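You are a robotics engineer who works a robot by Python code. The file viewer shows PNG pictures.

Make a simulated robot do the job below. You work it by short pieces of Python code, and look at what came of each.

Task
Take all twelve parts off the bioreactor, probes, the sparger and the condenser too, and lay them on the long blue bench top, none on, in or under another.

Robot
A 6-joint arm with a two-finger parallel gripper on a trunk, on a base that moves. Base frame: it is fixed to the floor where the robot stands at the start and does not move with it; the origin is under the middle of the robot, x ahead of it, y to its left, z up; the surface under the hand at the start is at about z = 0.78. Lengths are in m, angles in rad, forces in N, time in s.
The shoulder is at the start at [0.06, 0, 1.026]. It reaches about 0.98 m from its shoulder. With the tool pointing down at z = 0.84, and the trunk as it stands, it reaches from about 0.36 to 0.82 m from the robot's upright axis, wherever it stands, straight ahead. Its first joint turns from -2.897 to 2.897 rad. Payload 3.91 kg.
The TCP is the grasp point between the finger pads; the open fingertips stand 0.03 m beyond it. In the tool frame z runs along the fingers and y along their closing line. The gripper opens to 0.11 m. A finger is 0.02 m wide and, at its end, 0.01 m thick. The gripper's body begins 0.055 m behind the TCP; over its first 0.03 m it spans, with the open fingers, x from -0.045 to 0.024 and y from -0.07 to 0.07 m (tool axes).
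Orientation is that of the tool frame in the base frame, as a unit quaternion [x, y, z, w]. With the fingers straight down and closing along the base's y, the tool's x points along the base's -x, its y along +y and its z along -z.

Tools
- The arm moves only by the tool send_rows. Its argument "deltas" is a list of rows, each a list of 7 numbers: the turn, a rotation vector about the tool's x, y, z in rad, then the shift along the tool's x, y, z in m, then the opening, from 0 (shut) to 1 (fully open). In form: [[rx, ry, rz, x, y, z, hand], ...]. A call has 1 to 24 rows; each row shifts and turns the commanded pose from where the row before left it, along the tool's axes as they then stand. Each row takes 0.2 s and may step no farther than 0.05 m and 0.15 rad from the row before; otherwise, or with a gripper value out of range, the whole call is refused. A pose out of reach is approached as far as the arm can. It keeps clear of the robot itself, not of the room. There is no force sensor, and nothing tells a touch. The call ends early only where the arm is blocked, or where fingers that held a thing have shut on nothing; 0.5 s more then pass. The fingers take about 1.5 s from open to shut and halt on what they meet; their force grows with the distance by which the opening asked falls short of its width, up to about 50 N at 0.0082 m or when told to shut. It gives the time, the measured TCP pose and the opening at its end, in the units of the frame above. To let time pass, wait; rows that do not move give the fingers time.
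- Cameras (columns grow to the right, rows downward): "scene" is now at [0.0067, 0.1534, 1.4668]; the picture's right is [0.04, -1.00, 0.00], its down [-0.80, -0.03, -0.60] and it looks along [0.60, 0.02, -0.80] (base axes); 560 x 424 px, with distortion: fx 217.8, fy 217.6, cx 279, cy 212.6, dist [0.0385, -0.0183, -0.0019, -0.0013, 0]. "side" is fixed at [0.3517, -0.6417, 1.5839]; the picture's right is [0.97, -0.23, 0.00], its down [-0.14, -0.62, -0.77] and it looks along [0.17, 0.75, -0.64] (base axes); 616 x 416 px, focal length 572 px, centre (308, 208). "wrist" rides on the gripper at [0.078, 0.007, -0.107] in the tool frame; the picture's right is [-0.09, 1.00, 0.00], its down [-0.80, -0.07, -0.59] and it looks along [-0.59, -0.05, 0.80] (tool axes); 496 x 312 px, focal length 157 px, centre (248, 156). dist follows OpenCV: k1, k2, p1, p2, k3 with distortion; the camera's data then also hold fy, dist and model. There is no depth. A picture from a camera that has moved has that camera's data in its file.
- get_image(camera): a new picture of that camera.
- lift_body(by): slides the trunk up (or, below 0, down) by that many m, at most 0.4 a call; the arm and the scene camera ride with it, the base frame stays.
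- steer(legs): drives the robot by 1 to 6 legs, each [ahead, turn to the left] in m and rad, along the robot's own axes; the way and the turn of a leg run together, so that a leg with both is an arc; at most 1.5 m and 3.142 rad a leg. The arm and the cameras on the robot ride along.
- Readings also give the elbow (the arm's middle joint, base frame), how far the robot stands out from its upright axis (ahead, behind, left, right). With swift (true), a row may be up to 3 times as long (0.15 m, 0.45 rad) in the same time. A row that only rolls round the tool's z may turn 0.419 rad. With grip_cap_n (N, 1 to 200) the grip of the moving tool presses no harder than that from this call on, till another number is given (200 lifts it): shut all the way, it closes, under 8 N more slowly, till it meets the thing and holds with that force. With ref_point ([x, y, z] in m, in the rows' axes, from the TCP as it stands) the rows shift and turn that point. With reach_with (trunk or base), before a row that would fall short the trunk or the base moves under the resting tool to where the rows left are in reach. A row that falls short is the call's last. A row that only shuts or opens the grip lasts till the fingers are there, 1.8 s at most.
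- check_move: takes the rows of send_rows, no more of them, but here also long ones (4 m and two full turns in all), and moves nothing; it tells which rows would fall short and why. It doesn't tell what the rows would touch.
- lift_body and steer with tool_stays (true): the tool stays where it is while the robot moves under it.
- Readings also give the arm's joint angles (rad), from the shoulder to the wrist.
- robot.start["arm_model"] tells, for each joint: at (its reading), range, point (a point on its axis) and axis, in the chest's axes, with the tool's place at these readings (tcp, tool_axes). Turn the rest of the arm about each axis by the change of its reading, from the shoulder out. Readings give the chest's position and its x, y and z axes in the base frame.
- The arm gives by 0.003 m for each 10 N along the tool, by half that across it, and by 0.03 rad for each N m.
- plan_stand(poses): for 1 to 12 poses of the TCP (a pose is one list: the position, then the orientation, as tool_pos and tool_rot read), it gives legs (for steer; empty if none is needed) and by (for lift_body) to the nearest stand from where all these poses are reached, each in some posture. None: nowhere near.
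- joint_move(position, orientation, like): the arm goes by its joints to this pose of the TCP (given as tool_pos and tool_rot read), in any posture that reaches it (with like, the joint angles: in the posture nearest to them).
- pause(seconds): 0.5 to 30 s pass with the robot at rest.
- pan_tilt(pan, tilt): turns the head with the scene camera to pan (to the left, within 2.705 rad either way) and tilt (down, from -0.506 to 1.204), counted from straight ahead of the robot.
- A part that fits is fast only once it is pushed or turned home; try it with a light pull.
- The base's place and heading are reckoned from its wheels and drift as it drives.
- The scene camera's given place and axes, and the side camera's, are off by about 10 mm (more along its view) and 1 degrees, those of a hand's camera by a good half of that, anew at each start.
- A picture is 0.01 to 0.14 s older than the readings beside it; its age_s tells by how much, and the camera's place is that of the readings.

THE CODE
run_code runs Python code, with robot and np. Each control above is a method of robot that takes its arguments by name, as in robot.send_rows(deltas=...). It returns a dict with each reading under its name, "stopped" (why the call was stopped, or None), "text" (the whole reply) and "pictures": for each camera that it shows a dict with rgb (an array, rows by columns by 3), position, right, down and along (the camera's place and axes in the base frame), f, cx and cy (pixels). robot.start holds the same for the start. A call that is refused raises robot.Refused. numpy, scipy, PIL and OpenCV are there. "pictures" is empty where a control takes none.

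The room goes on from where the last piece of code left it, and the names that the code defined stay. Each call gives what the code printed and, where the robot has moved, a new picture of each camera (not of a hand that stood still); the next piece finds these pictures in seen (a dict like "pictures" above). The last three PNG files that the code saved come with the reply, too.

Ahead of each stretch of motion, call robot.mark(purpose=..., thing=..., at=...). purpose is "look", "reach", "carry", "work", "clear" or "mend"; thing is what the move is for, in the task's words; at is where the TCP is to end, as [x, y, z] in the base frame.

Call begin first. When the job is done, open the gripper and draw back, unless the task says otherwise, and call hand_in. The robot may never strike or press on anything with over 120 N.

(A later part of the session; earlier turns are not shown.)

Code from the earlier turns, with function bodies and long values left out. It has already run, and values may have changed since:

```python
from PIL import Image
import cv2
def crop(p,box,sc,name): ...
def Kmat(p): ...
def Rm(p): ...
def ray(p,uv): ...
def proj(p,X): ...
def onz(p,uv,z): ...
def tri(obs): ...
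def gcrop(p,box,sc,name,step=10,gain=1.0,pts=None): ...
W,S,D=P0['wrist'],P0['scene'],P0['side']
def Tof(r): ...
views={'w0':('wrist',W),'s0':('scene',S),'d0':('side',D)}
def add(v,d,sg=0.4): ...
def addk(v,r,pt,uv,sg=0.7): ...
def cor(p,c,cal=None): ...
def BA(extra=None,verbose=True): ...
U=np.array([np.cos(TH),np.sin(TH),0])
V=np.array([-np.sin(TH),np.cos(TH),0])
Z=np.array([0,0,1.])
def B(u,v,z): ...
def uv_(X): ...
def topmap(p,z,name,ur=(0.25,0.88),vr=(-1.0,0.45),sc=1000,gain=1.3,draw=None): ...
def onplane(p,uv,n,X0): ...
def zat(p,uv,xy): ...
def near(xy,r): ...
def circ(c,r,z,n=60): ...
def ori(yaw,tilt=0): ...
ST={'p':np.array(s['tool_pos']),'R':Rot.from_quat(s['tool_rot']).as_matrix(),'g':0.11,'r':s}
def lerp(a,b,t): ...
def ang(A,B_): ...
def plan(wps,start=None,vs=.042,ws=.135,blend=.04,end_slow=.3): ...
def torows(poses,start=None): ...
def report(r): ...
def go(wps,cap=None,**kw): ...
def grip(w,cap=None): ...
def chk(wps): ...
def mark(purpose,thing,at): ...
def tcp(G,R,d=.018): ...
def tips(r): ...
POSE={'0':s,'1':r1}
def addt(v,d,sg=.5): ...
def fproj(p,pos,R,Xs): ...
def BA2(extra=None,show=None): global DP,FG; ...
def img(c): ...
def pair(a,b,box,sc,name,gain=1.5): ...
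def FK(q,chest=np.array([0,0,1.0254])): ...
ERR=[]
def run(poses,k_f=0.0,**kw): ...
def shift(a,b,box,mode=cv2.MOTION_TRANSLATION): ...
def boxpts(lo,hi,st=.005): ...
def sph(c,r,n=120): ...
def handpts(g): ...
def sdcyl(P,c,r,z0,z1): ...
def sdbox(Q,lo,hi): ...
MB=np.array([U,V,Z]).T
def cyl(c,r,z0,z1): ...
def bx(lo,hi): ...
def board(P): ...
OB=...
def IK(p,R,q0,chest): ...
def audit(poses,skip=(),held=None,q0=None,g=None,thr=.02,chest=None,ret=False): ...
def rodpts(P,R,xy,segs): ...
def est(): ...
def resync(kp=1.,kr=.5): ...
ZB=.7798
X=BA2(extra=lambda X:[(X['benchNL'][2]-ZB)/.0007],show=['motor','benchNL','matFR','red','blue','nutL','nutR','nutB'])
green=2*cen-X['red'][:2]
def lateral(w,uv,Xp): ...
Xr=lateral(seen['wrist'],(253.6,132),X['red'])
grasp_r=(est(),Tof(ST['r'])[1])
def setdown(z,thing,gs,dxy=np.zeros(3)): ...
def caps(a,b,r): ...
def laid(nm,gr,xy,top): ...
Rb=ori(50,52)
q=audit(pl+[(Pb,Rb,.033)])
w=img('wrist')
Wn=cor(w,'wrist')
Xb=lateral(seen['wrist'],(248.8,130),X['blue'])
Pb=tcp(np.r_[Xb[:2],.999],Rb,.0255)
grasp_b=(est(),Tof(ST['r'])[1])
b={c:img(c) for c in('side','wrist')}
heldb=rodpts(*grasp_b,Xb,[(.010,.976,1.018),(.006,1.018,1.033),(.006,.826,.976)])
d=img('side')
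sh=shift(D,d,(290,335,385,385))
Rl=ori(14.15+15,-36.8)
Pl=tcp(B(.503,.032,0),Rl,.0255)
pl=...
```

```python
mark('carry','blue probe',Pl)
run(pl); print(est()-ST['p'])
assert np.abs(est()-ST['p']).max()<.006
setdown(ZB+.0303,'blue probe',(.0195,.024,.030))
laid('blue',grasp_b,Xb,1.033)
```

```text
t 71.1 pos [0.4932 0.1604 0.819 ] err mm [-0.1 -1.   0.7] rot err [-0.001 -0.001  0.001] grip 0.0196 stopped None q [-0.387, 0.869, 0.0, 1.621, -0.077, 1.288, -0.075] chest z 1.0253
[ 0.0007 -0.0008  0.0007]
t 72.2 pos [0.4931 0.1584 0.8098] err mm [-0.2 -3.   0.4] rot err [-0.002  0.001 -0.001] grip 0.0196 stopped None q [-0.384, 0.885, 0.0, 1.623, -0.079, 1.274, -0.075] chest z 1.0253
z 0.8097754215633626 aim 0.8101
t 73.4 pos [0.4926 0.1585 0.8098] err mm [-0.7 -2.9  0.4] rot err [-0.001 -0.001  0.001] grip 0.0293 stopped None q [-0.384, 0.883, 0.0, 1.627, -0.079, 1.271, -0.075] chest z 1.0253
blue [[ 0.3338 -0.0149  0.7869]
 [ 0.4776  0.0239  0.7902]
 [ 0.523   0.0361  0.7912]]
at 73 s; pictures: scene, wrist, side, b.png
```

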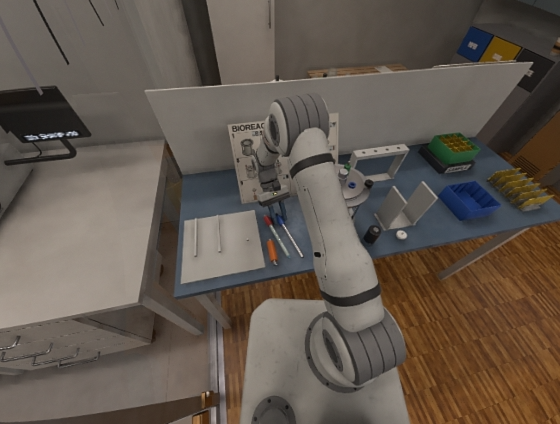

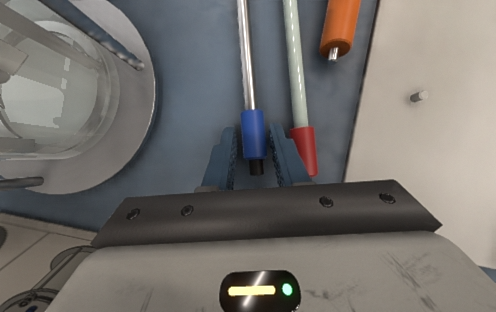

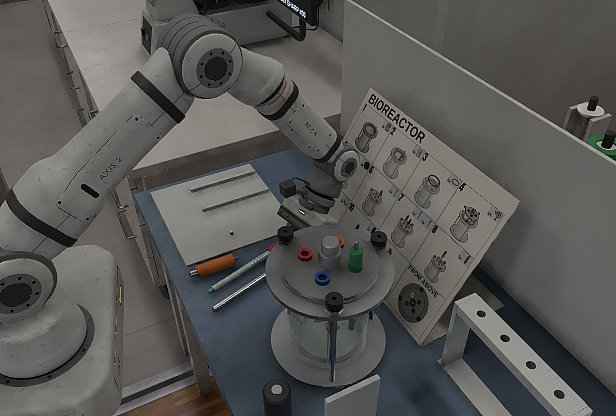

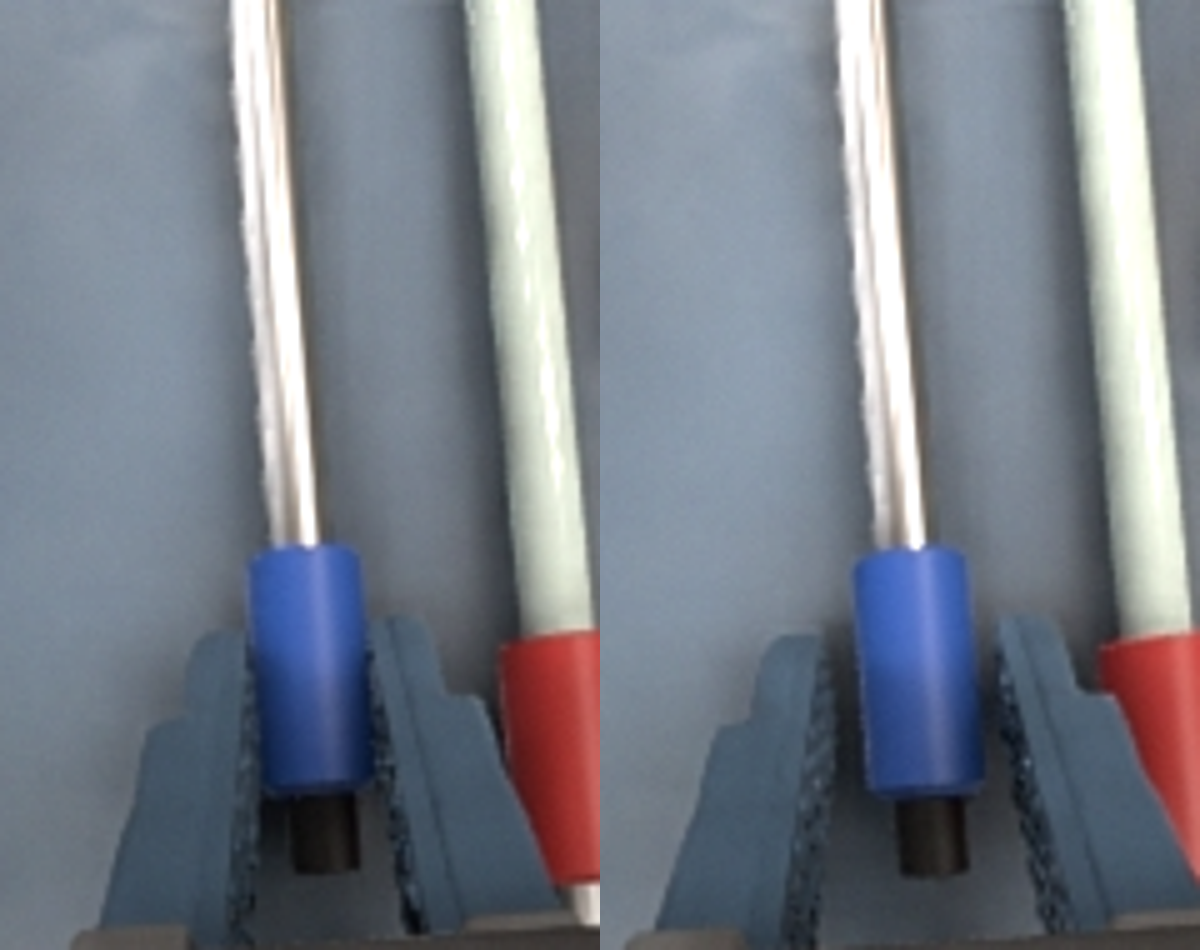

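```python
X=BA2(extra=lambda X:[(X['benchNL'][2]-ZB)/.0007],show=['motor','red','blue','nutL','nutR','nutB'])
Sc,Dc=cor(S,'scene'),cor(D,'side'); cen=X['motor'][:2]; green=2*cen-X['red'][:2]
gt,e=tri([(Dc,(355.7,241.8)),(cor(views['w1'][1],'wrist'),(214.8,97.2)),(Sc,(348.7,161.2))]); print(green,gt,e)
OB.update(green=cyl(gt,.0105,.96,1.005),green2=cyl(gt,.003,.96,1.021))
resync(1,.3)
for yaw,t in((100,50),(108,50),(114,48),(114,45),(120,45)):
    R=ori(yaw,t);P=tcp(np.r_[gt[:2],.992],R,.0258); print('---',yaw,t)
    pl=plan([(ST['p']-.005*U+[0,0,.05],None,.032,.02),(B(.48,.02,1.07),ori(50,0),.036,.07),(P-.025*R[:,2]+[0,0,.06],R,None,.025),(P-.012*R[:,2],None,None),(P,R,.031)])
    q=audit(pl,thr=.015); audit(plan([(P+[0,0,.175],None,None)],start=(P,R,.021)),skip=['green','green2'],q0=q)
```

```text
cost 42.453919721187816 319
{'wrist': array([-0.003 , -0.002 ,  0.0101, -0.0138,  0.006 ,  0.0075]), 'scene': array([ 0.0001,  0.0082, -0.015 ,  0.0069,  0.02  , -0.002 ]), 'side': array([-0.0036, -0.0022, -0.0082,  0.0022, -0.0031,  0.0089])}
{'led': array([ 0.025 ,  0.0061, -0.0874]), 'sc1': array([ 0.0236,  0.0454, -0.0634]), 'sc2': array([ 0.0236,  0.0249, -0.0634]), 'sc3': array([ 0.0243, -0.0251, -0.0636]), 'sc4': array([ 0.024 , -0.0456, -0.0635])} [0.0098 0.0012 0.0082 0.0304] {'0': array([ 0.0002, -0.    , -0.0002,  0.0011,  0.0003,  0.0011]), '1': array([-0.0001,  0.0006,  0.0004, -0.0001,  0.0009, -0.0002]), '2': array([ 0.0003, -0.    ,  0.0003,  0.0012, -0.0005, -0.0014]), '3': array([-0.0001, -0.0001, -0.0004,  0.0003, -0.0008,  0.    ]), '4': array([-0.0005, -0.0003, -0.0003, -0.0001, -0.0003, -0.0003]), '5': array([ 0.0002, -0.0001,  0.0001,  0.0003, -0.    , -0.0003])}
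blue [ 0.4968 -0.0744  1.0329] [0.0006 0.0006 0.001 ] [ 0.4635 -0.1936]
motor [ 0.5179 -0.0402  1.0766] [0.0007 0.0007 0.0011] [ 0.4923 -0.1656]
nutB [ 0.6034 -0.0188  0.9851] [0.0009 0.0008 0.0008] [ 0.5805 -0.1658]
nutL [0.4621 0.0283 0.9854] [0.0005 0.0006 0.0008] [ 0.455  -0.0856]
nutR [ 0.501  -0.1265  0.9851] [0.0007 0.0006 0.0008] [ 0.4549 -0.2451]
red [ 0.4833 -0.0199  1.0288] [0.0006 0.0006 0.0009] [ 0.4638 -0.1374]
[('w0', (-1, 1, 0), array([ 0.6, -2.5])), ('w3', 'matNR', array([-0.2,  1.7]))]
[ 0.5524 -0.0605] [ 0.5517 -0.0615  1.0221] [array([ 0.3, -0. ]), array([0.4, 0.7]), array([0.2, 0.2])]
--- 100 50
20 rows; clear: [(('fing', 'boss'), (1.2), 19), (('fing', 'boss2'), (3.6), 19), (('fing', 'ports'), (5.3), 19), (('fing', 'green'), (6.0), 19), (('fing', 'blueH'), (6.2), 0), (('fing', 'redH'), (8.8), 0), (('fing', 'plate'), (12.3), 19), (('fing', 'green2'), (13.5), 19), (('fing', 'redS'), (14.3), 0)]
  ik err 0.0000 qmin [-0.39  0.1   0.    1.54 -0.08  1.02 -2.42] qmax [ 0.44  0.88  0.    1.98  0.69  1.64 -0.08] maxstep [0.1  0.13 0.   0.1  0.11 0.12 0.24]
7 rows; clear: [(('fing', 'boss2'), (5.5), 0), (('fing', 'boss'), (11.4), 0), (('fing', 'ports'), (19.5), 0)]
  ik err 0.0000 qmin [ 0.42  0.44  0.    1.38  0.69  1.52 -2.42] qmax [ 0.42  0.6   0.    1.63  0.71  1.83 -2.17] maxstep [0.   0.04 0.   0.05 0.01 0.06 0.05]
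--- 108 50
20 rows; clear: [(('fing', 'boss'), (4.4), 19), (('fing', 'ports'), (5.3), 19), (('fing', 'green'), (6.0), 19), (('fing', 'blueH'), (6.4), 0), (('fing', 'boss2'), (6.9), 19), (('fing', 'redH'), (8.9), 0), (('fing', 'plate'), (12.3), 19), (('fing', 'green2'), (13.5), 19), (('fing', 'redS'), (14.5), 0)]
  ik err 0.0000 qmin [-0.39  0.11  0.    1.46 -0.08  1.03 -2.48] qmax [ 0.41  0.88  0.    1.97  0.62  1.72 -0.08] maxstep [0.1  0.13 0.   0.11 0.11 0.12 0.25]
7 rows; clear: [(('fing', 'boss2'), (7.6), 0), (('fing', 'boss'), (13.3), 0), (('fing', 'ports'), (19.5), 0)]
  ik err 0.0000 qmin [ 0.4   0.5   0.    1.3   0.62  1.61 -2.48] qmax [ 0.4   0.64  0.    1.55  0.67  1.93 -2.23] maxstep [0.   0.04 0.   0.06 0.01 0.07 0.05]
--- 114 48
21 rows; clear: [(('fing', 'ports'), (5.4), 20), (('fing', 'green'), (6.0), 20), (('fing', 'blueH'), (6.2), 0), (('fing', 'boss'), (6.8), 20), (('fing', 'redH'), (8.8), 0), (('fing', 'boss2'), (9.3), 20), (('fing', 'plate'), (12.4), 20), (('fing', 'green2'), (13.5), 20), (('fing', 'redS'), (14.4), 0)]
  ik err 0.0000 qmin [-0.39  0.12  0.    1.4  -0.08  1.05 -2.51] qmax [ 0.39  0.88  0.    1.97  0.55  1.77 -0.08] maxstep [0.09 0.13 0.   0.1  0.1  0.12 0.23]
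7 rows; clear: [(('fing', 'boss2'), (9.4), 0), (('fing', 'boss'), (14.8), 0), (('fing', 'ports'), (19.6), 0)]
  ik err 0.0000 qmin [ 0.37  0.52  0.    1.24  0.55  1.64 -2.51] qmax [ 0.37  0.65  0.    1.5   0.61  1.97 -2.29] maxstep [0.   0.03 0.   0.06 0.01 0.07 0.05]
--- 114 45
21 rows; clear: [(('fing', 'ports'), (5.5), 20), (('fing', 'green'), (6.0), 20), (('fing', 'blueH'), (6.2), 0), (('fing', 'boss'), (6.6), 20), (('fing', 'redH'), (8.7), 0), (('fing', 'boss2'), (9.1), 20), (('fing', 'plate'), (12.5), 20), (('fing', 'green2'), (13.5), 20), (('fing', 'redS'), (14.3), 0)]
  ik err 0.0000 qmin [-0.39  0.11  0.    1.41 -0.08  1.05 -2.5 ] qmax [ 0.38  0.88  0.    1.96  0.53  1.73 -0.08] maxstep [0.09 0.13 0.   0.1  0.09 0.11 0.23]
7 rows; clear: [(('fing', 'boss2'), (9.2), 0), (('fing', 'boss'), (14.6), 0), (('fing', 'ports'), (19.8), 0)]
  ik err 0.0000 qmin [ 0.36  0.5   0.    1.25  0.53  1.6  -2.5 ] qmax [ 0.36  0.63  0.    1.52  0.57  1.94 -2.29] maxstep [0.   0.03 0.   0.06 0.01 0.07 0.04]
--- 120 45
21 rows; clear: [(('fing', 'ports'), (5.5), 20), (('fing', 'green'), (6.0), 20), (('fing', 'blueH'), (6.3), 0), (('fing', 'boss'), (8.7), 20), (('fing', 'redH'), (8.9), 0), (('fing', 'boss2'), (11.2), 20), (('fing', 'plate'), (12.5), 20), (('fing', 'green2'), (13.5), 20), (('fing', 'redS'), (14.5), 0)]
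  ik err 0.0000 qmin [-0.39  0.12  0.    1.36 -0.08  1.06 -2.56] qmax [ 0.35  0.88  0.    1.96  0.49  1.79 -0.08] maxstep [0.09 0.13 0.   0.1  0.09 0.11 0.23]
7 rows; clear: [(('fing', 'boss2'), (11.3), 0), (('fing', 'boss'), (16.1), 0), (('fing', 'ports'), (19.8), 0)]
  ik err 0.0000 qmin [ 0.34  0.54  0.    1.19  0.48  1.65 -2.56] qmax [ 0.34  0.66  0.    1.47  0.53  2.01 -2.36] maxstep [0.   0.03 0.   0.06 0.01 0.07 0.04]
at 73 s; pictures: none, as the robot has not moved
```

```python
Rg=ori(112,49); Pg=tcp(np.r_[gt[:2],.9925],Rg,.0258)
Rl=ori(14.15+16,-39.3); Pl=tcp(B(.498,-.013,0),Rl,.0258); Pl[2]=ZB+.030
audit([(Pl,Rl,.03),(Pl+[0,0,.05],Rl,.03),(Pl+[0,0,.1],Rl,.03),(Pl+[0,0,.15],Rl,.03)],thr=.03)
pl=plan([(ST['p']-.005*U+[0,0,.05],None,.032,.02),(B(.48,.02,1.07),ori(50,0),.036,.07),(Pg-.025*Rg[:,2]+[0,0,.06],Rg,None,.025),(Pg-.013*Rg[:,2],None,None)])
audit(pl)
mark('reach','sparger',Pg)
run(pl); print(est()-ST['p'])
w=img('wrist'); Wn=cor(w,'wrist')
gcrop(w,(170,20,340,200),6,'a.png',gain=1.3,pts=proj(Wn,np.vstack([circ(gt,.0105,1.004,24),circ(gt,.0105,.976,24),X['nutB'],X['nutL'],X['nutR'],gt])))
```

```text
4 rows; clear: [(('fing', 'blueH'), (-0.0), 0), (('fing', 'bench'), (-0.0), 0), (('fing', 'blueS'), (10.1), 0), (('body', 'reactor'), (14.7), 0), (('body', 'board'), (19.2), 0), (('wrist', 'board'), (20.8), 0), (('fing', 'reactor'), (23.8), 0)]
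  ik err 0.0000 qmin [-0.38  0.65  0.    1.61 -0.14  1.27 -0.16] qmax [-0.32  0.89  0.    1.64 -0.08  1.56 -0.08] maxstep [0.06 0.09 0.   0.02 0.06 0.1  0.05]
20 rows; clear: [(('fing', 'blueH'), (6.4), 0), (('fing', 'green'), (8.5), 19), (('fing', 'redH'), (8.9), 0), (('fing', 'ports'), (14.3), 19), (('fing', 'redS'), (14.5), 0), (('fing', 'green2'), (16.0), 19), (('fing', 'bench'), (16.1), 0), (('fing', 'boss2'), (18.4), 19), (('fing', 'boss'), (18.5), 19)]
  ik err 0.0000 qmin [-0.39  0.11  0.    1.43 -0.08  1.04 -2.49] qmax [ 0.4   0.88  0.    1.97  0.58  1.74 -0.08] maxstep [0.1  0.13 0.   0.11 0.1  0.12 0.24]
t 77.8 pos [ 0.5626 -0.0877  1.0175] err mm [-0.   0.9 -0.5] rot err [-0.005 -0.004  0.001] grip 0.0354 stopped None q [0.389, 0.654, 0.0, 1.48, 0.571, 1.66, -2.492] chest z 1.0253
[0.0008 0.0013 0.0002]
at 78 s; pictures: scene, wrist, side, a.png
```

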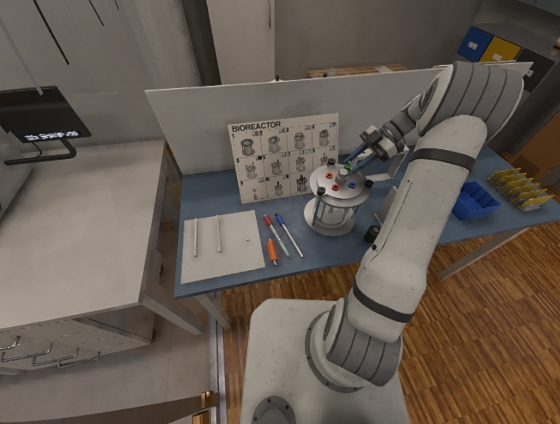

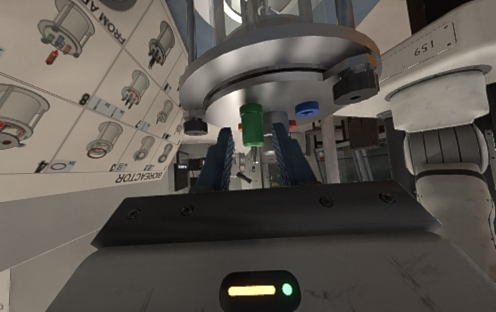

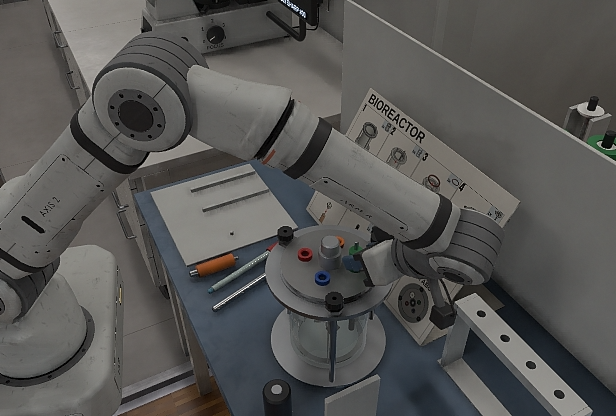

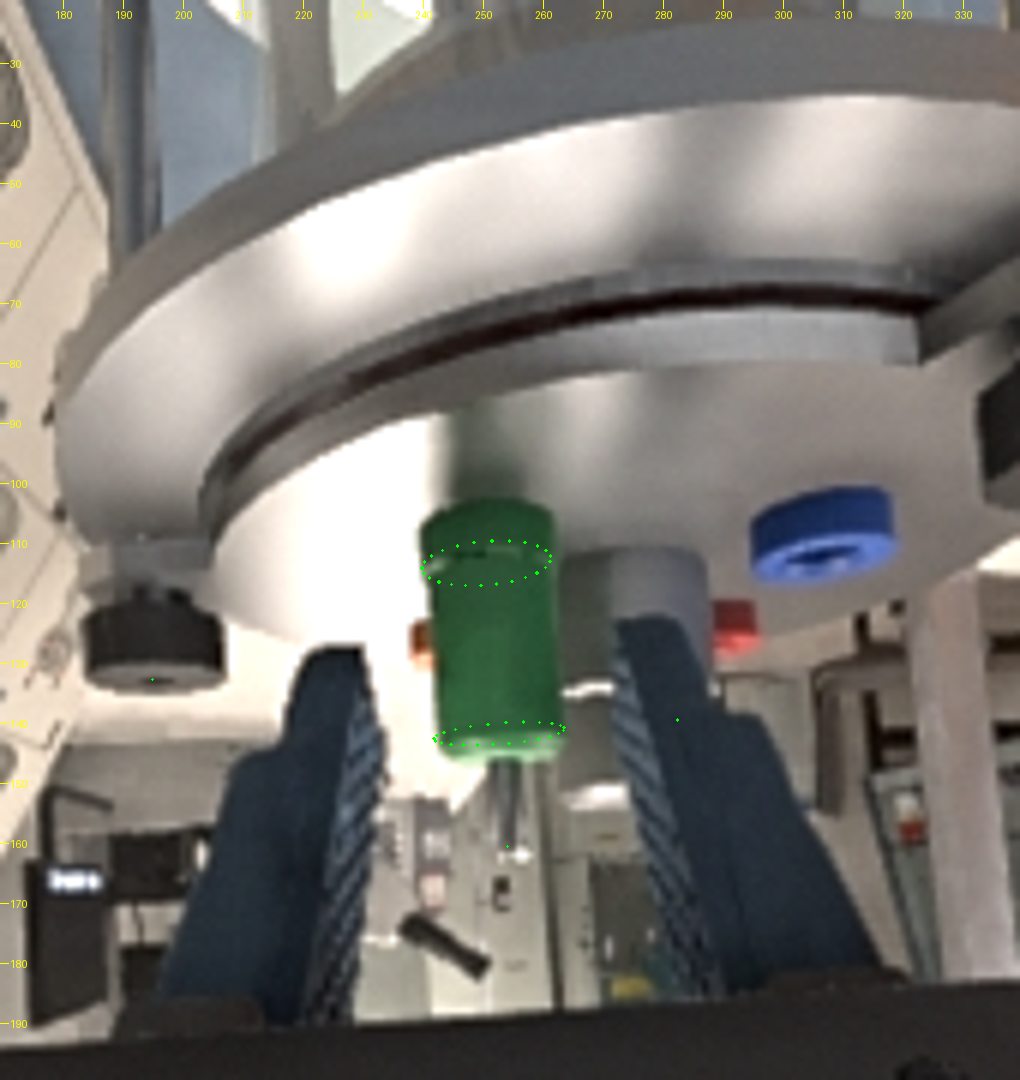

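```python
POSE['6']=ST['r']; views['w6']=('wrist',seen['wrist'])
add('w6',dict(nutB=(195.7,133)),.7)
Xg=lateral(seen['wrist'],(252.1,130),gt); print(Xg-gt)
resync(1,.5)
Pg=tcp(np.r_[Xg[:2],.992],Rg,.0258)
go([(Pg,Rg,.031)],vs=.012)
grip(0,cap=32); grasp_g=(est(),Tof(ST['r'])[1])
b={c:img(c) for c in('side','wrist')}
mark('work','sparger',ST['p']+[0,0,.012])
go([(ST['p']+[0,0,.012],None,None)],vs=.007)
print(shift(b['side'],img('side'),(290,335,385,385)))
pair(b['wrist'],img('wrist'),(190,20,310,190),5,'b.png',1.4)
```

```text
[-0.0003 -0.0001 -0.0297]
t 78.8 pos [ 0.5588 -0.0778  1.0106] err mm [0.1 1.9 1.7] rot err [-0.005  0.001 -0.   ] grip 0.0309 stopped None q [0.379, 0.644, 0.0, 1.524, 0.576, 1.63, -2.498] chest z 1.0253
t 79.8 pos [ 0.5591 -0.0776  1.0096] err mm [0.4 2.1 0.7] rot err [ 0.002  0.001 -0.004] grip 0.0194 stopped None q [0.38, 0.648, 0.0, 1.522, 0.583, 1.632, -2.499] chest z 1.0252
t 80.9 pos [ 0.5597 -0.0784  1.0212] err mm [1.  1.3 0.3] rot err [ 0.006 -0.004 -0.005] grip 0.0194 stopped None q [0.382, 0.635, 0.0, 1.511, 0.585, 1.653, -2.492] chest z 1.0252
(array([-0.01, -0.01]), 0.998)
at 81 s; pictures: scene, wrist, side, b.png
```

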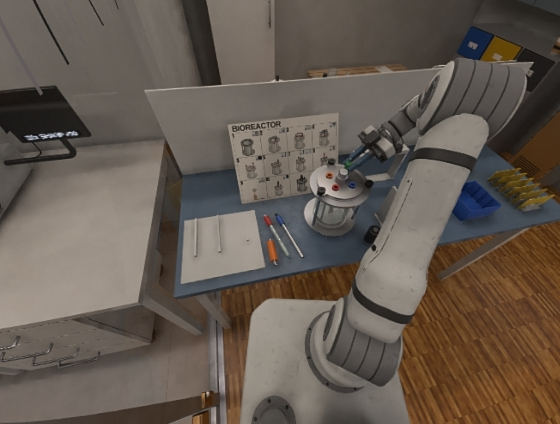

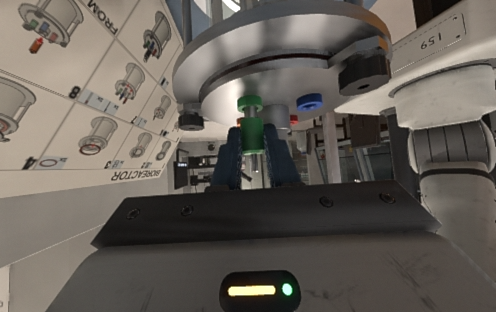

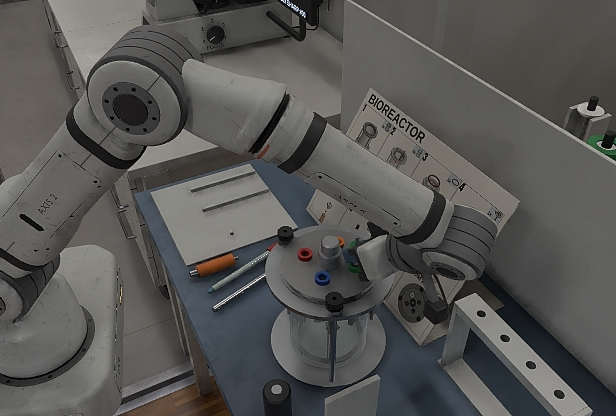

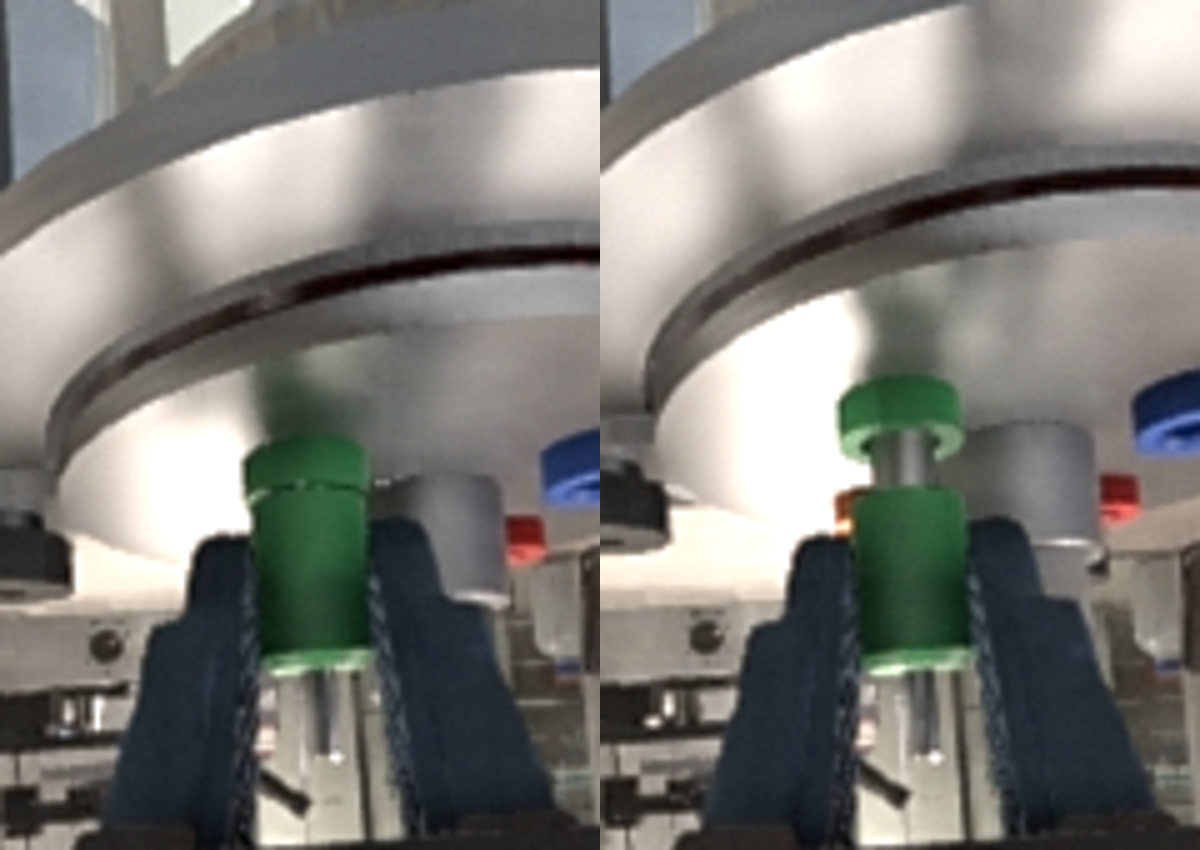

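```python
del OB['green'],OB['green2']
heldg=rodpts(*grasp_g,Xg,[(.010,.976,1.006),(.003,1.006,1.022),(.006,.821,.976)])
chk([(ST['p']+[0,0,.163],None,None)])
mark('work','sparger',ST['p']+[0,0,.163])
go([(ST['p']+[0,0,.163],None,None)],vs=.02)
d=img('side'); sh=shift(D,d,(290,335,385,385)); print(sh)
gcrop(d,(290,150,410,300),6,'c.png',gain=1.6)
gcrop(img('scene'),(310,80,420,210),7,'b.png',gain=1.4)
resync()
Rl=ori(14.15+22,-39.6); Pl=tcp(B(.50,-.018,0),Rl,.0258); Pl[2]=ZB+.030
pl=plan([(ST['p']+[0,0,.04],ori(108,43),None,.02),(B(.49,-.07,1.2),ori(60,5),None,.06),(B(.485,.0,1.0),ori(38,-30),None,.06),(Pl-.005*U+.012*V+[0,0,.065],Rl,None,.025),(Pl+[0,0,.008],None,None)],ws=.125)
audit(pl,held=heldg,g=.02); audit([(Pl,Rl,.029)])
```

```text
every row is in reach
t 83.6 pos [ 0.5584 -0.0806  1.184 ] err mm [-0.3 -0.9  0.1] rot err [ 0.004 -0.001 -0.003] grip 0.0195 stopped None q [0.384, 0.515, 0.0, 1.255, 0.632, 1.963, -2.271] chest z 1.0252
(array([ 0.01, -0.08]), 0.979)
22 rows; clear: [(('fing', 'bench'), (8.0), 21), (('held', 'bench'), (9.6), 21), (('fing', 'blueH'), (11.7), 21), (('body', 'reactor'), (18.6), 21)]
  ik err 0.0000 qmin [-0.36  0.07  0.    1.23 -0.19  1.31 -2.27] qmax [ 0.38  0.88  0.    1.79  0.63  1.96 -0.18] maxstep [0.07 0.11 0.   0.08 0.09 0.1  0.17]
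1 rows; clear: [(('fing', 'bench'), (0.0), 0), (('fing', 'blueH'), (3.8), 0), (('fing', 'blueS'), (16.7), 0), (('body', 'reactor'), (18.6), 0), (('body', 'board'), (19.0), 0)]
  ik err 0.0000 qmin [-0.34  0.52  0.    1.25 -0.19  1.29 -2.27] qmax [ 0.38  0.89  0.    1.63  0.63  1.96 -0.18] maxstep [0.72 0.38 0.   0.38 0.83 0.67 2.09]
at 84 s; pictures: scene, wrist, side, c.png, b.png
```

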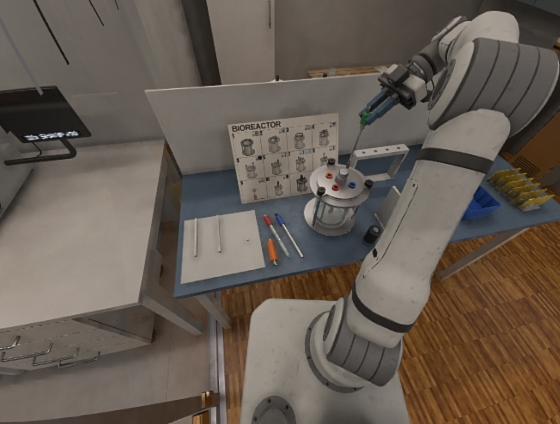

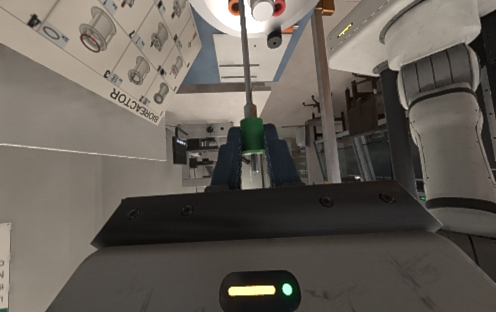

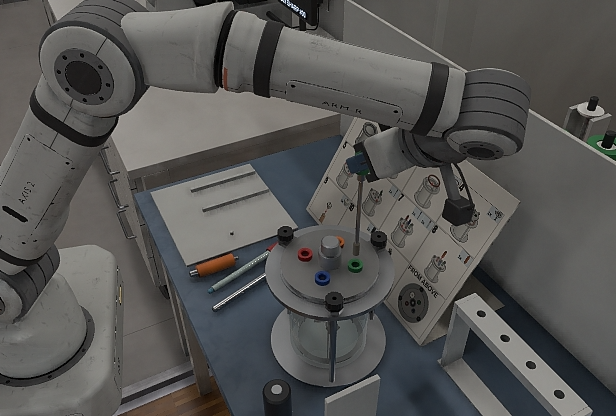

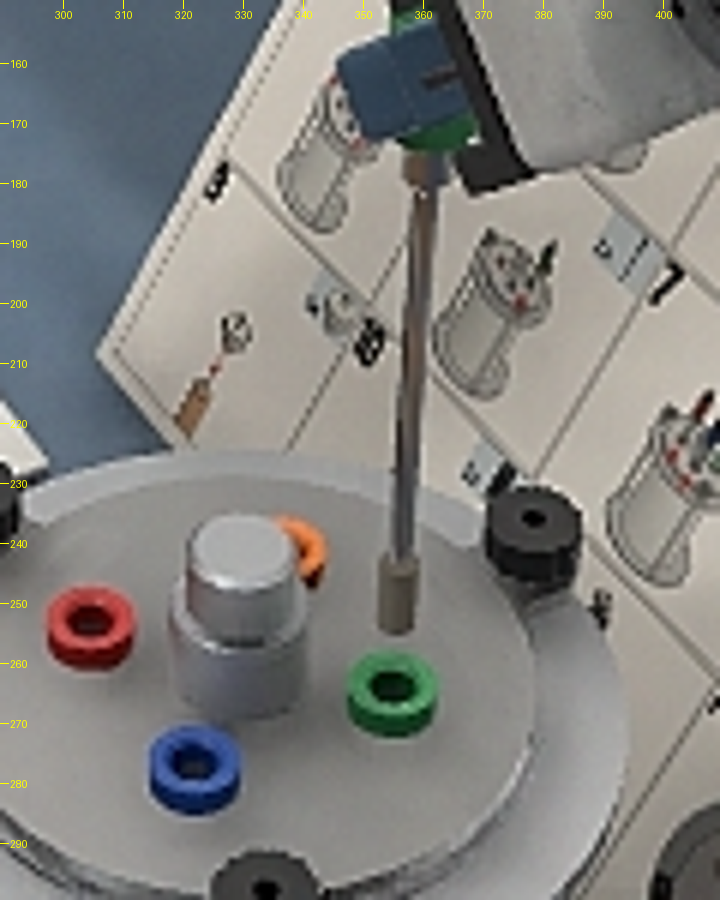

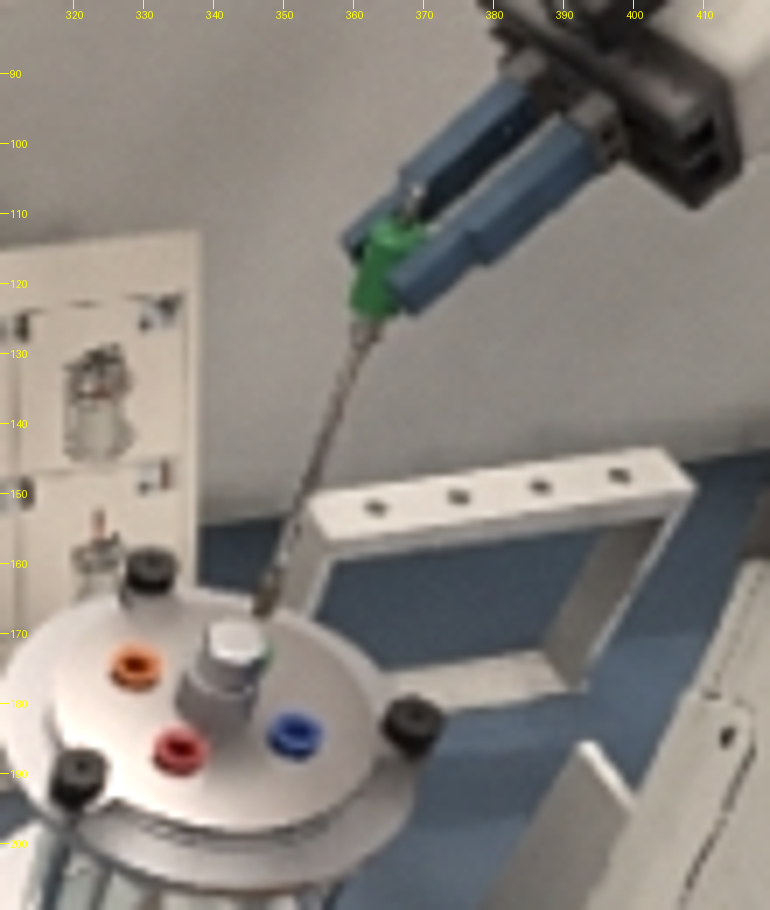

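```python
Rl=ori(14.15+22,-39.3); Pl=tcp(B(.499,-.021,0),Rl,.0258); Pl[2]=ZB+.030
pl=plan([(ST['p']+[0,0,.04],ori(108,43),None,.02),(B(.49,-.07,1.2),ori(60,5),None,.06),(B(.485,.0,1.0),ori(38,-30),None,.06),(Pl-.005*U+.012*V+[0,0,.065],Rl,None,.025),(Pl+[0,0,.008],None,None)],ws=.125)
mark('carry','sparger',Pl)
run(pl); print(est()-ST['p'])
```

```text
t 88.4 pos [0.4998 0.1127 0.8187] err mm [-2.4  1.4  0.9] rot err [ 0.004  0.004 -0.   ] grip 0.0194 stopped None q [-0.335, 0.867, 0.0, 1.646, -0.188, 1.299, -0.183] chest z 1.0252
[-0.0021  0.0022  0.0015]
at 88 s; pictures: scene, wrist, side
```

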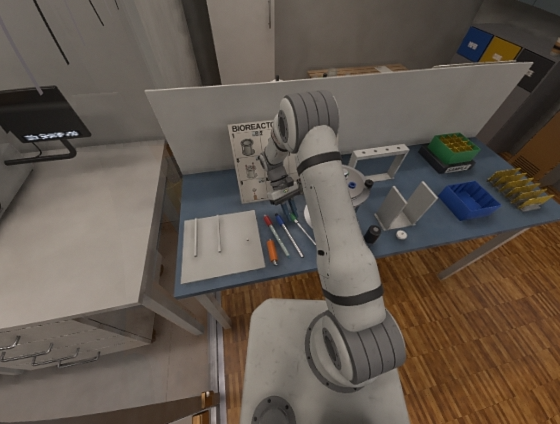

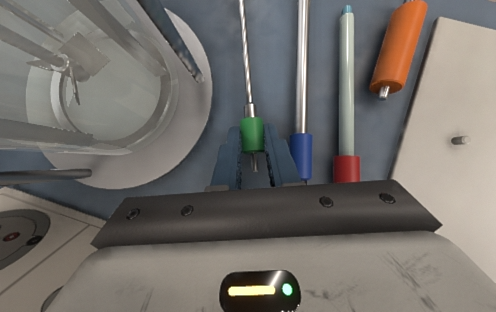

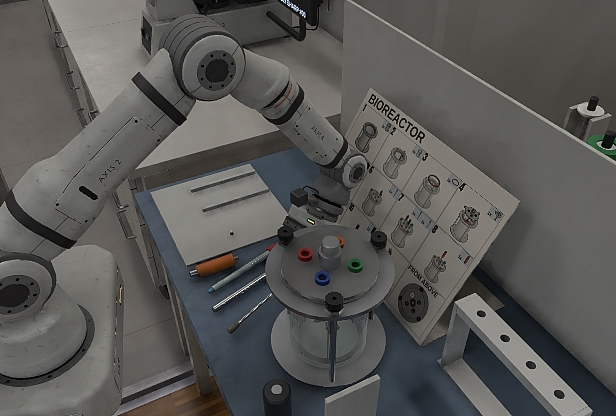

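```python
wImp=seen['wrist']
setdown(ZB+.0298,'sparger',(.0195,.024,.029))
laid('green',grasp_g,Xg,1.022)
gcrop(wImp,(0,0,220,200),5,'a.png',gain=1.7)
gcrop(img('side'),(265,290,395,395),8,'c.png',gain=1.7)
```

```text
t 89.4 pos [0.4997 0.1128 0.8094] err mm [-2.5  1.5  1.3] rot err [ 0.004  0.004 -0.   ] grip 0.0194 stopped None q [-0.332, 0.887, 0.0, 1.642, -0.192, 1.285, -0.182] chest z 1.0252
z 0.8094620104780446 aim 0.8096000000000001
t 90.3 pos [0.4993 0.1131 0.8094] err mm [-2.9  1.8  1.3] rot err [0.002 0.006 0.003] grip 0.0296 stopped None q [-0.333, 0.887, 0.0, 1.642, -0.192, 1.285, -0.18] chest z 1.0252
green [[ 0.3431 -0.0803  0.7874]
 [ 0.481  -0.0241  0.791 ]
 [ 0.5144 -0.0106  0.7919]]
at 90 s; pictures: scene, wrist, side, b.png, a.png, c.png
```

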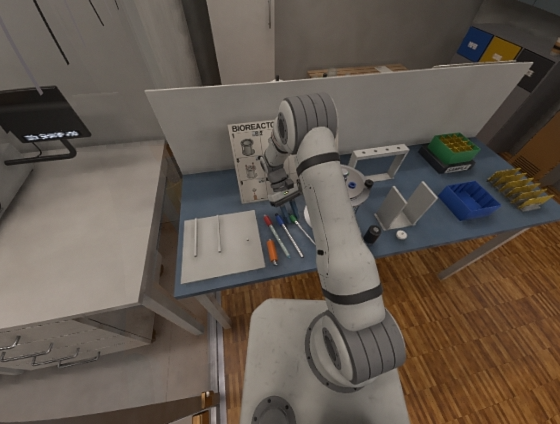

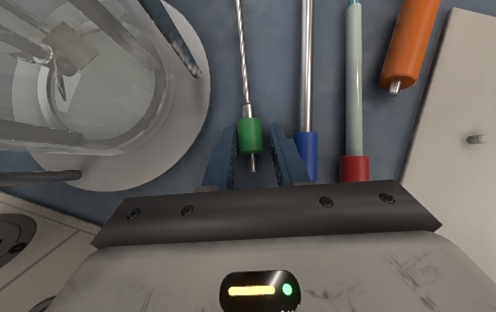

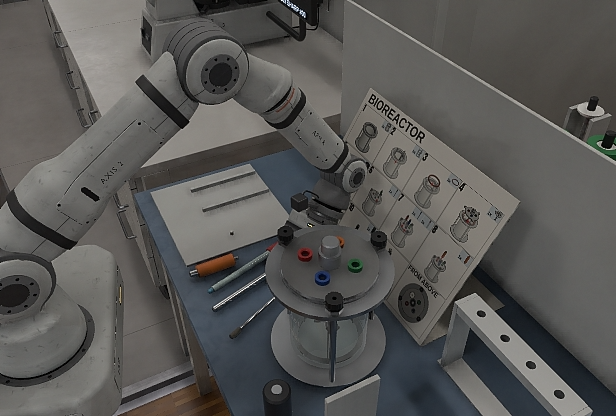

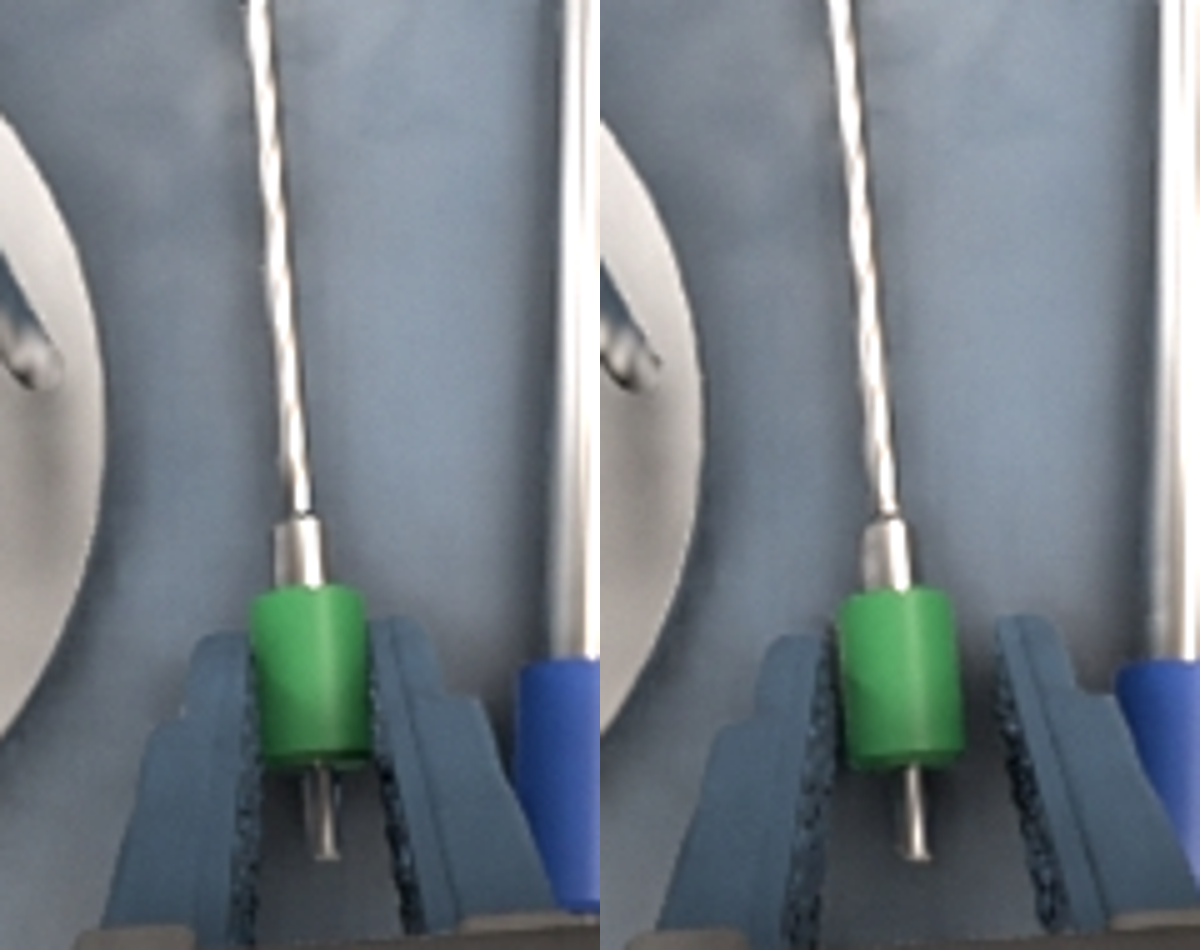

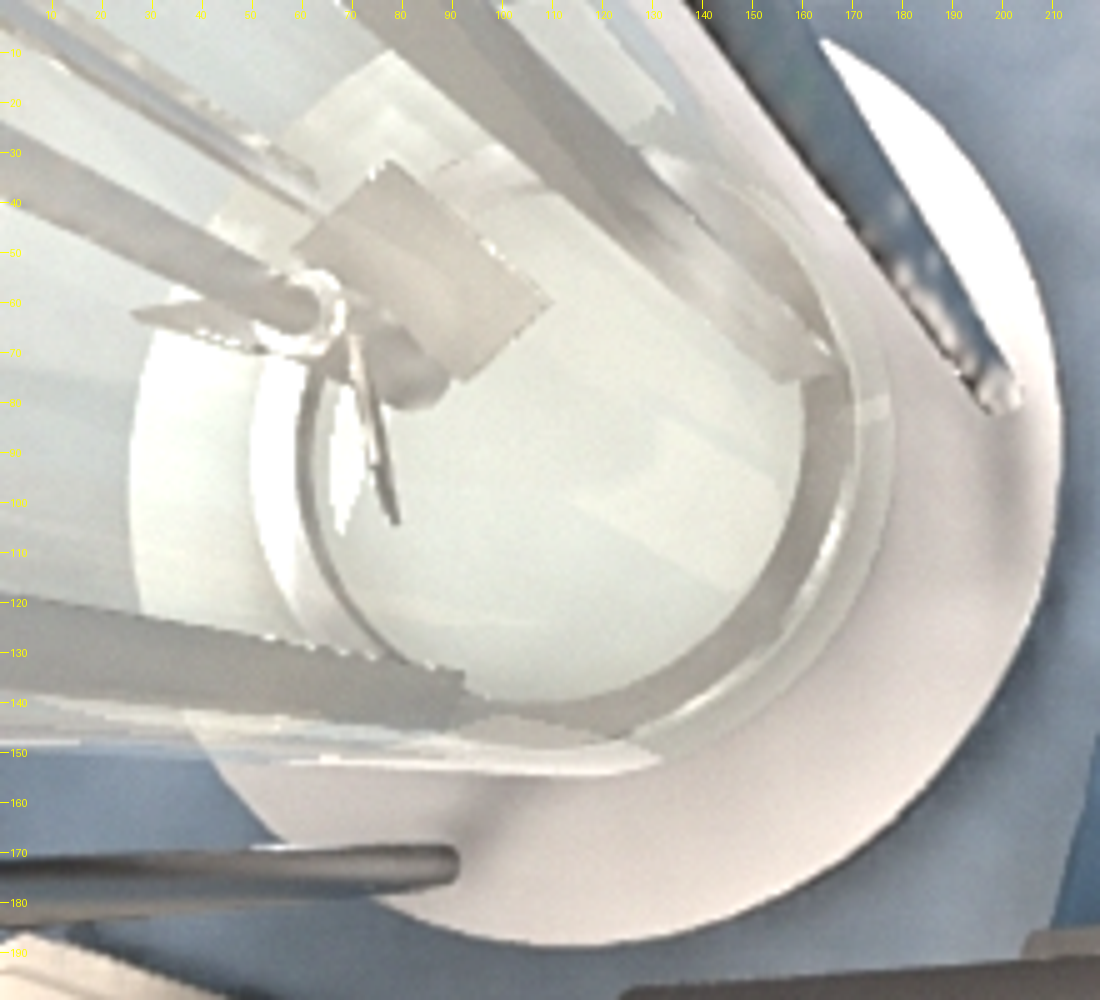

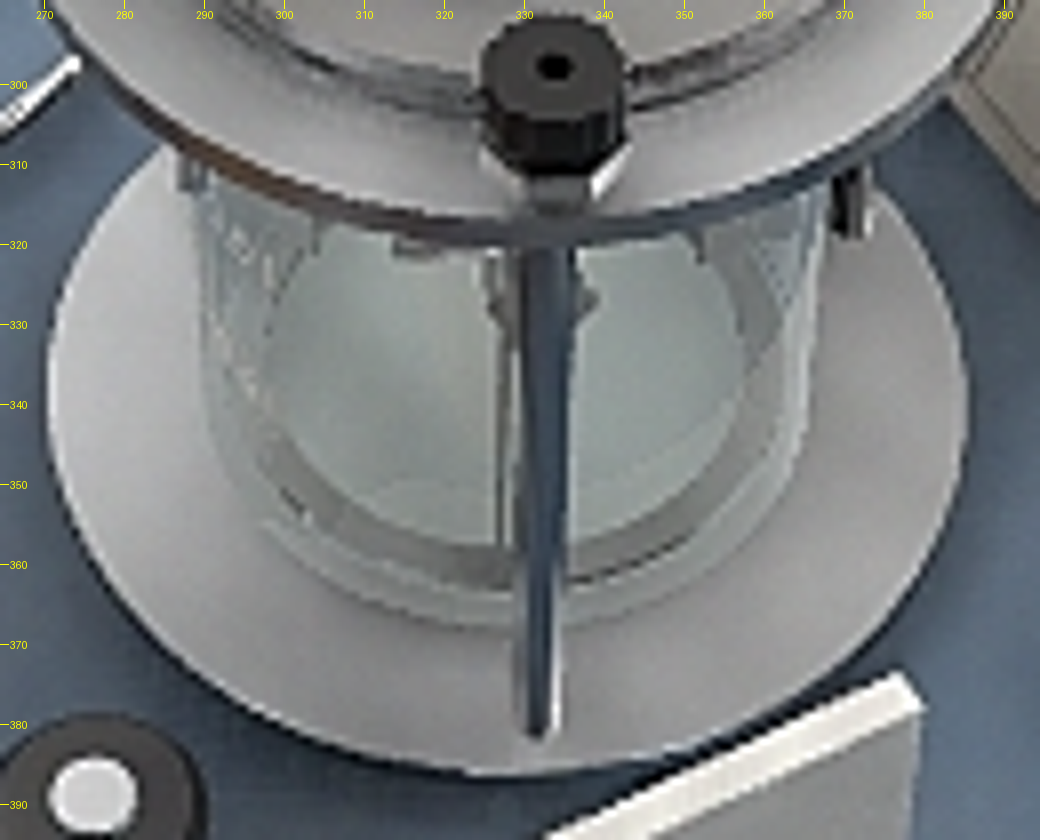

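```python
a30=np.radians(30); BO=B(.618,.165,.785); BU=np.sin(a30)*U+np.cos(a30)*Z
def boardview(p,xr,yr,sc=4000):
    xs=np.arange(xr[0],xr[1],1/sc); ys=np.arange(yr[1],yr[0],-1/sc); XX,YY=np.meshgrid(xs,ys)
    Pn=BO-XX[...,None]*V+YY[...,None]*BU
    m=fproj(p,p['position'],Rm(p),Pn.reshape(-1,3)).reshape(*XX.shape,2).astype(np.float32)
    return cv2.remap(np.clip(p['rgb']*1.3,0,255).astype(np.uint8),m[...,0],m[...,1],cv2.INTER_CUBIC)
ims=[boardview(cor(views[v][1],views[v][0]),(0,.12),(.085,.21)) for v in('w4','d0','w0')]
Image.fromarray(np.hstack(ims)).save('a.png')
gcrop(views['w4'][1],(260,40,320,110),14,'b.png',gain=1.7)
```

```text
at 90 s; pictures: a.png, b.png
```

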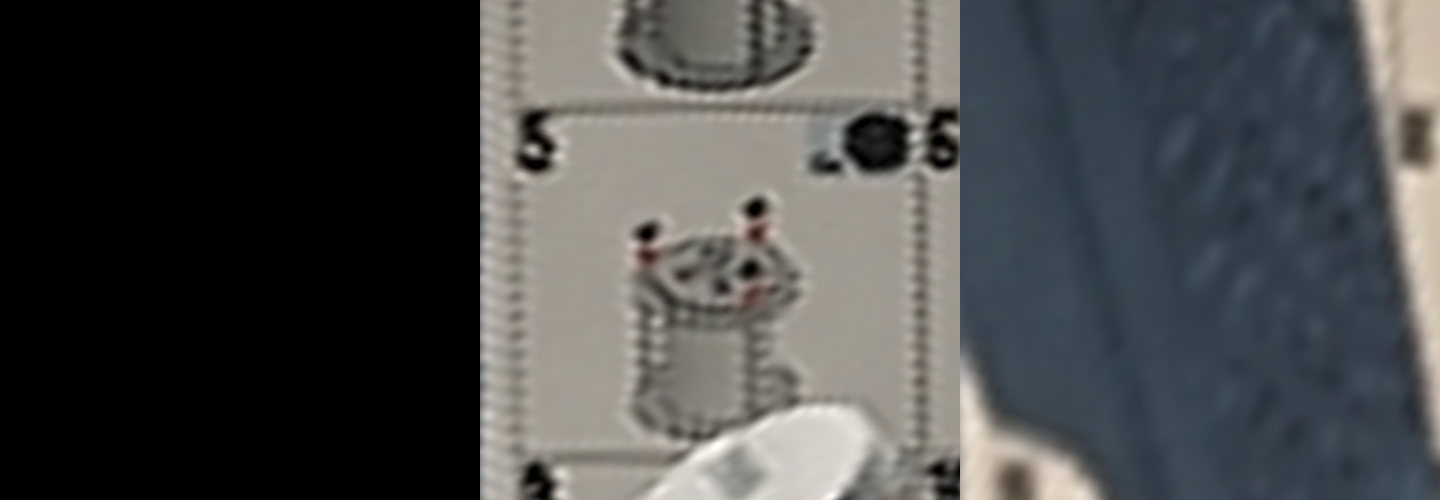

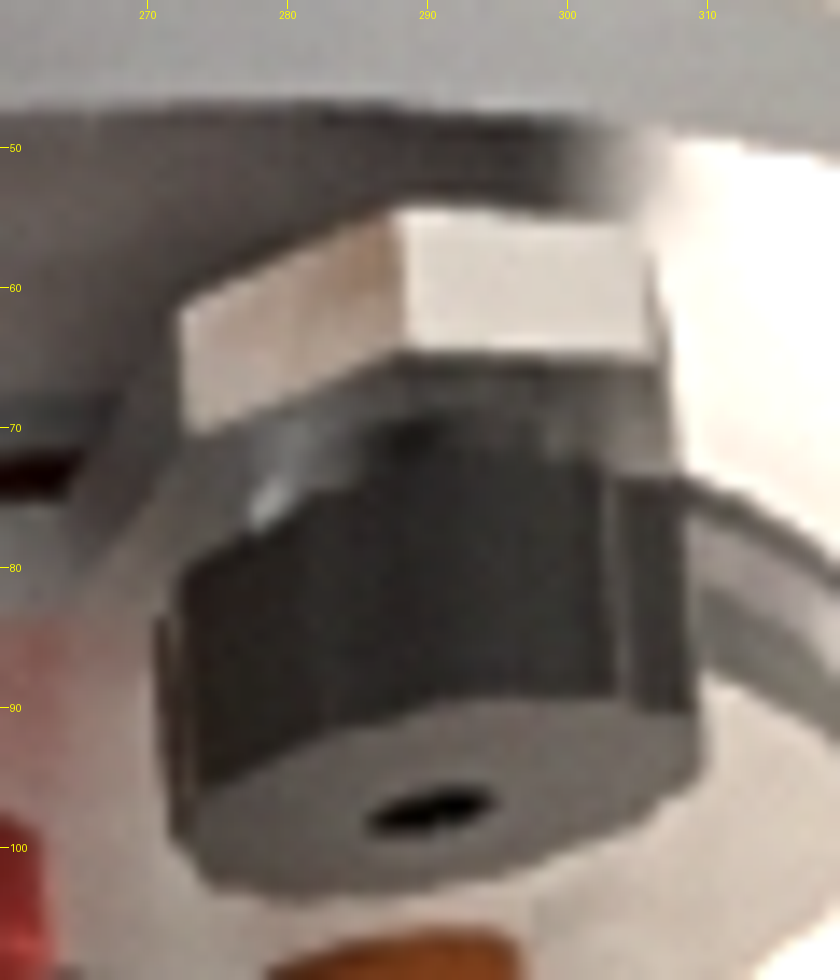

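```python
resync(1,.5)
Rn=ori(-20,0); Pn=np.r_[X['nutL'][:2],1.0035]
p=ST['p']
pl=plan([(p-.001*ST['R'][:,1]+[0,0,.025],None,.031,.008),(p+.012*V-.008*U+[0,0,.09],None,None,.03),(B(.48,.0,1.05),ori(15,-10),.04,.06),(Pn+[0,0,.06],Rn,None,.025),(Pn+[0,0,.016],None,None)])
audit(pl)
mark('reach','thumb nut',Pn)
run(pl); print(est()-ST['p'])
def nutview(nm):
    w=img('wrist'); Wn=cor(w,'wrist'); print(proj(Wn,X[nm]))
    gcrop(w,(200,70,300,170),9,'a.png',gain=1.3,step=5,pts=proj(Wn,np.vstack([circ(X[nm],.0132,.985,24),X[nm]])))
nutview('nutL')
```

```text
14 rows; clear: [(('fing', 'greenH'), (5.1), 0), (('fing', 'nutL'), (8.2), 13), (('fing', 'blueH'), (12.2), 0), (('body', 'reactor'), (15.9), 0), (('fing', 'bench'), (16.4), 0), (('fing', 'greenS'), (16.9), 0), (('fing', 'blueS'), (18.2), 0), (('fing', 'reactor'), (19.0), 0), (('fing', 'plate'), (19.9), 13)]
  ik err 0.0000 qmin [-0.35  0.08  0.    1.64 -0.19  0.92 -0.19] qmax [-0.07  0.89  0.    2.1   0.01  1.4   0.42] maxstep [0.04 0.12 0.   0.06 0.04 0.07 0.09]
t 93.7 pos [0.4594 0.0298 1.0199] err mm [-2.7  1.5  0.4] rot err [-0.006 -0.001  0.001] grip 0.0385 stopped None q [-0.077, 0.115, 0.0, 2.103, -0.007, 0.923, 0.431] chest z 1.0255
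[-0.002   0.0016  0.0009]
[[249.7338 134.6586]]
at 94 s; pictures: scene, wrist, side, a.png
```

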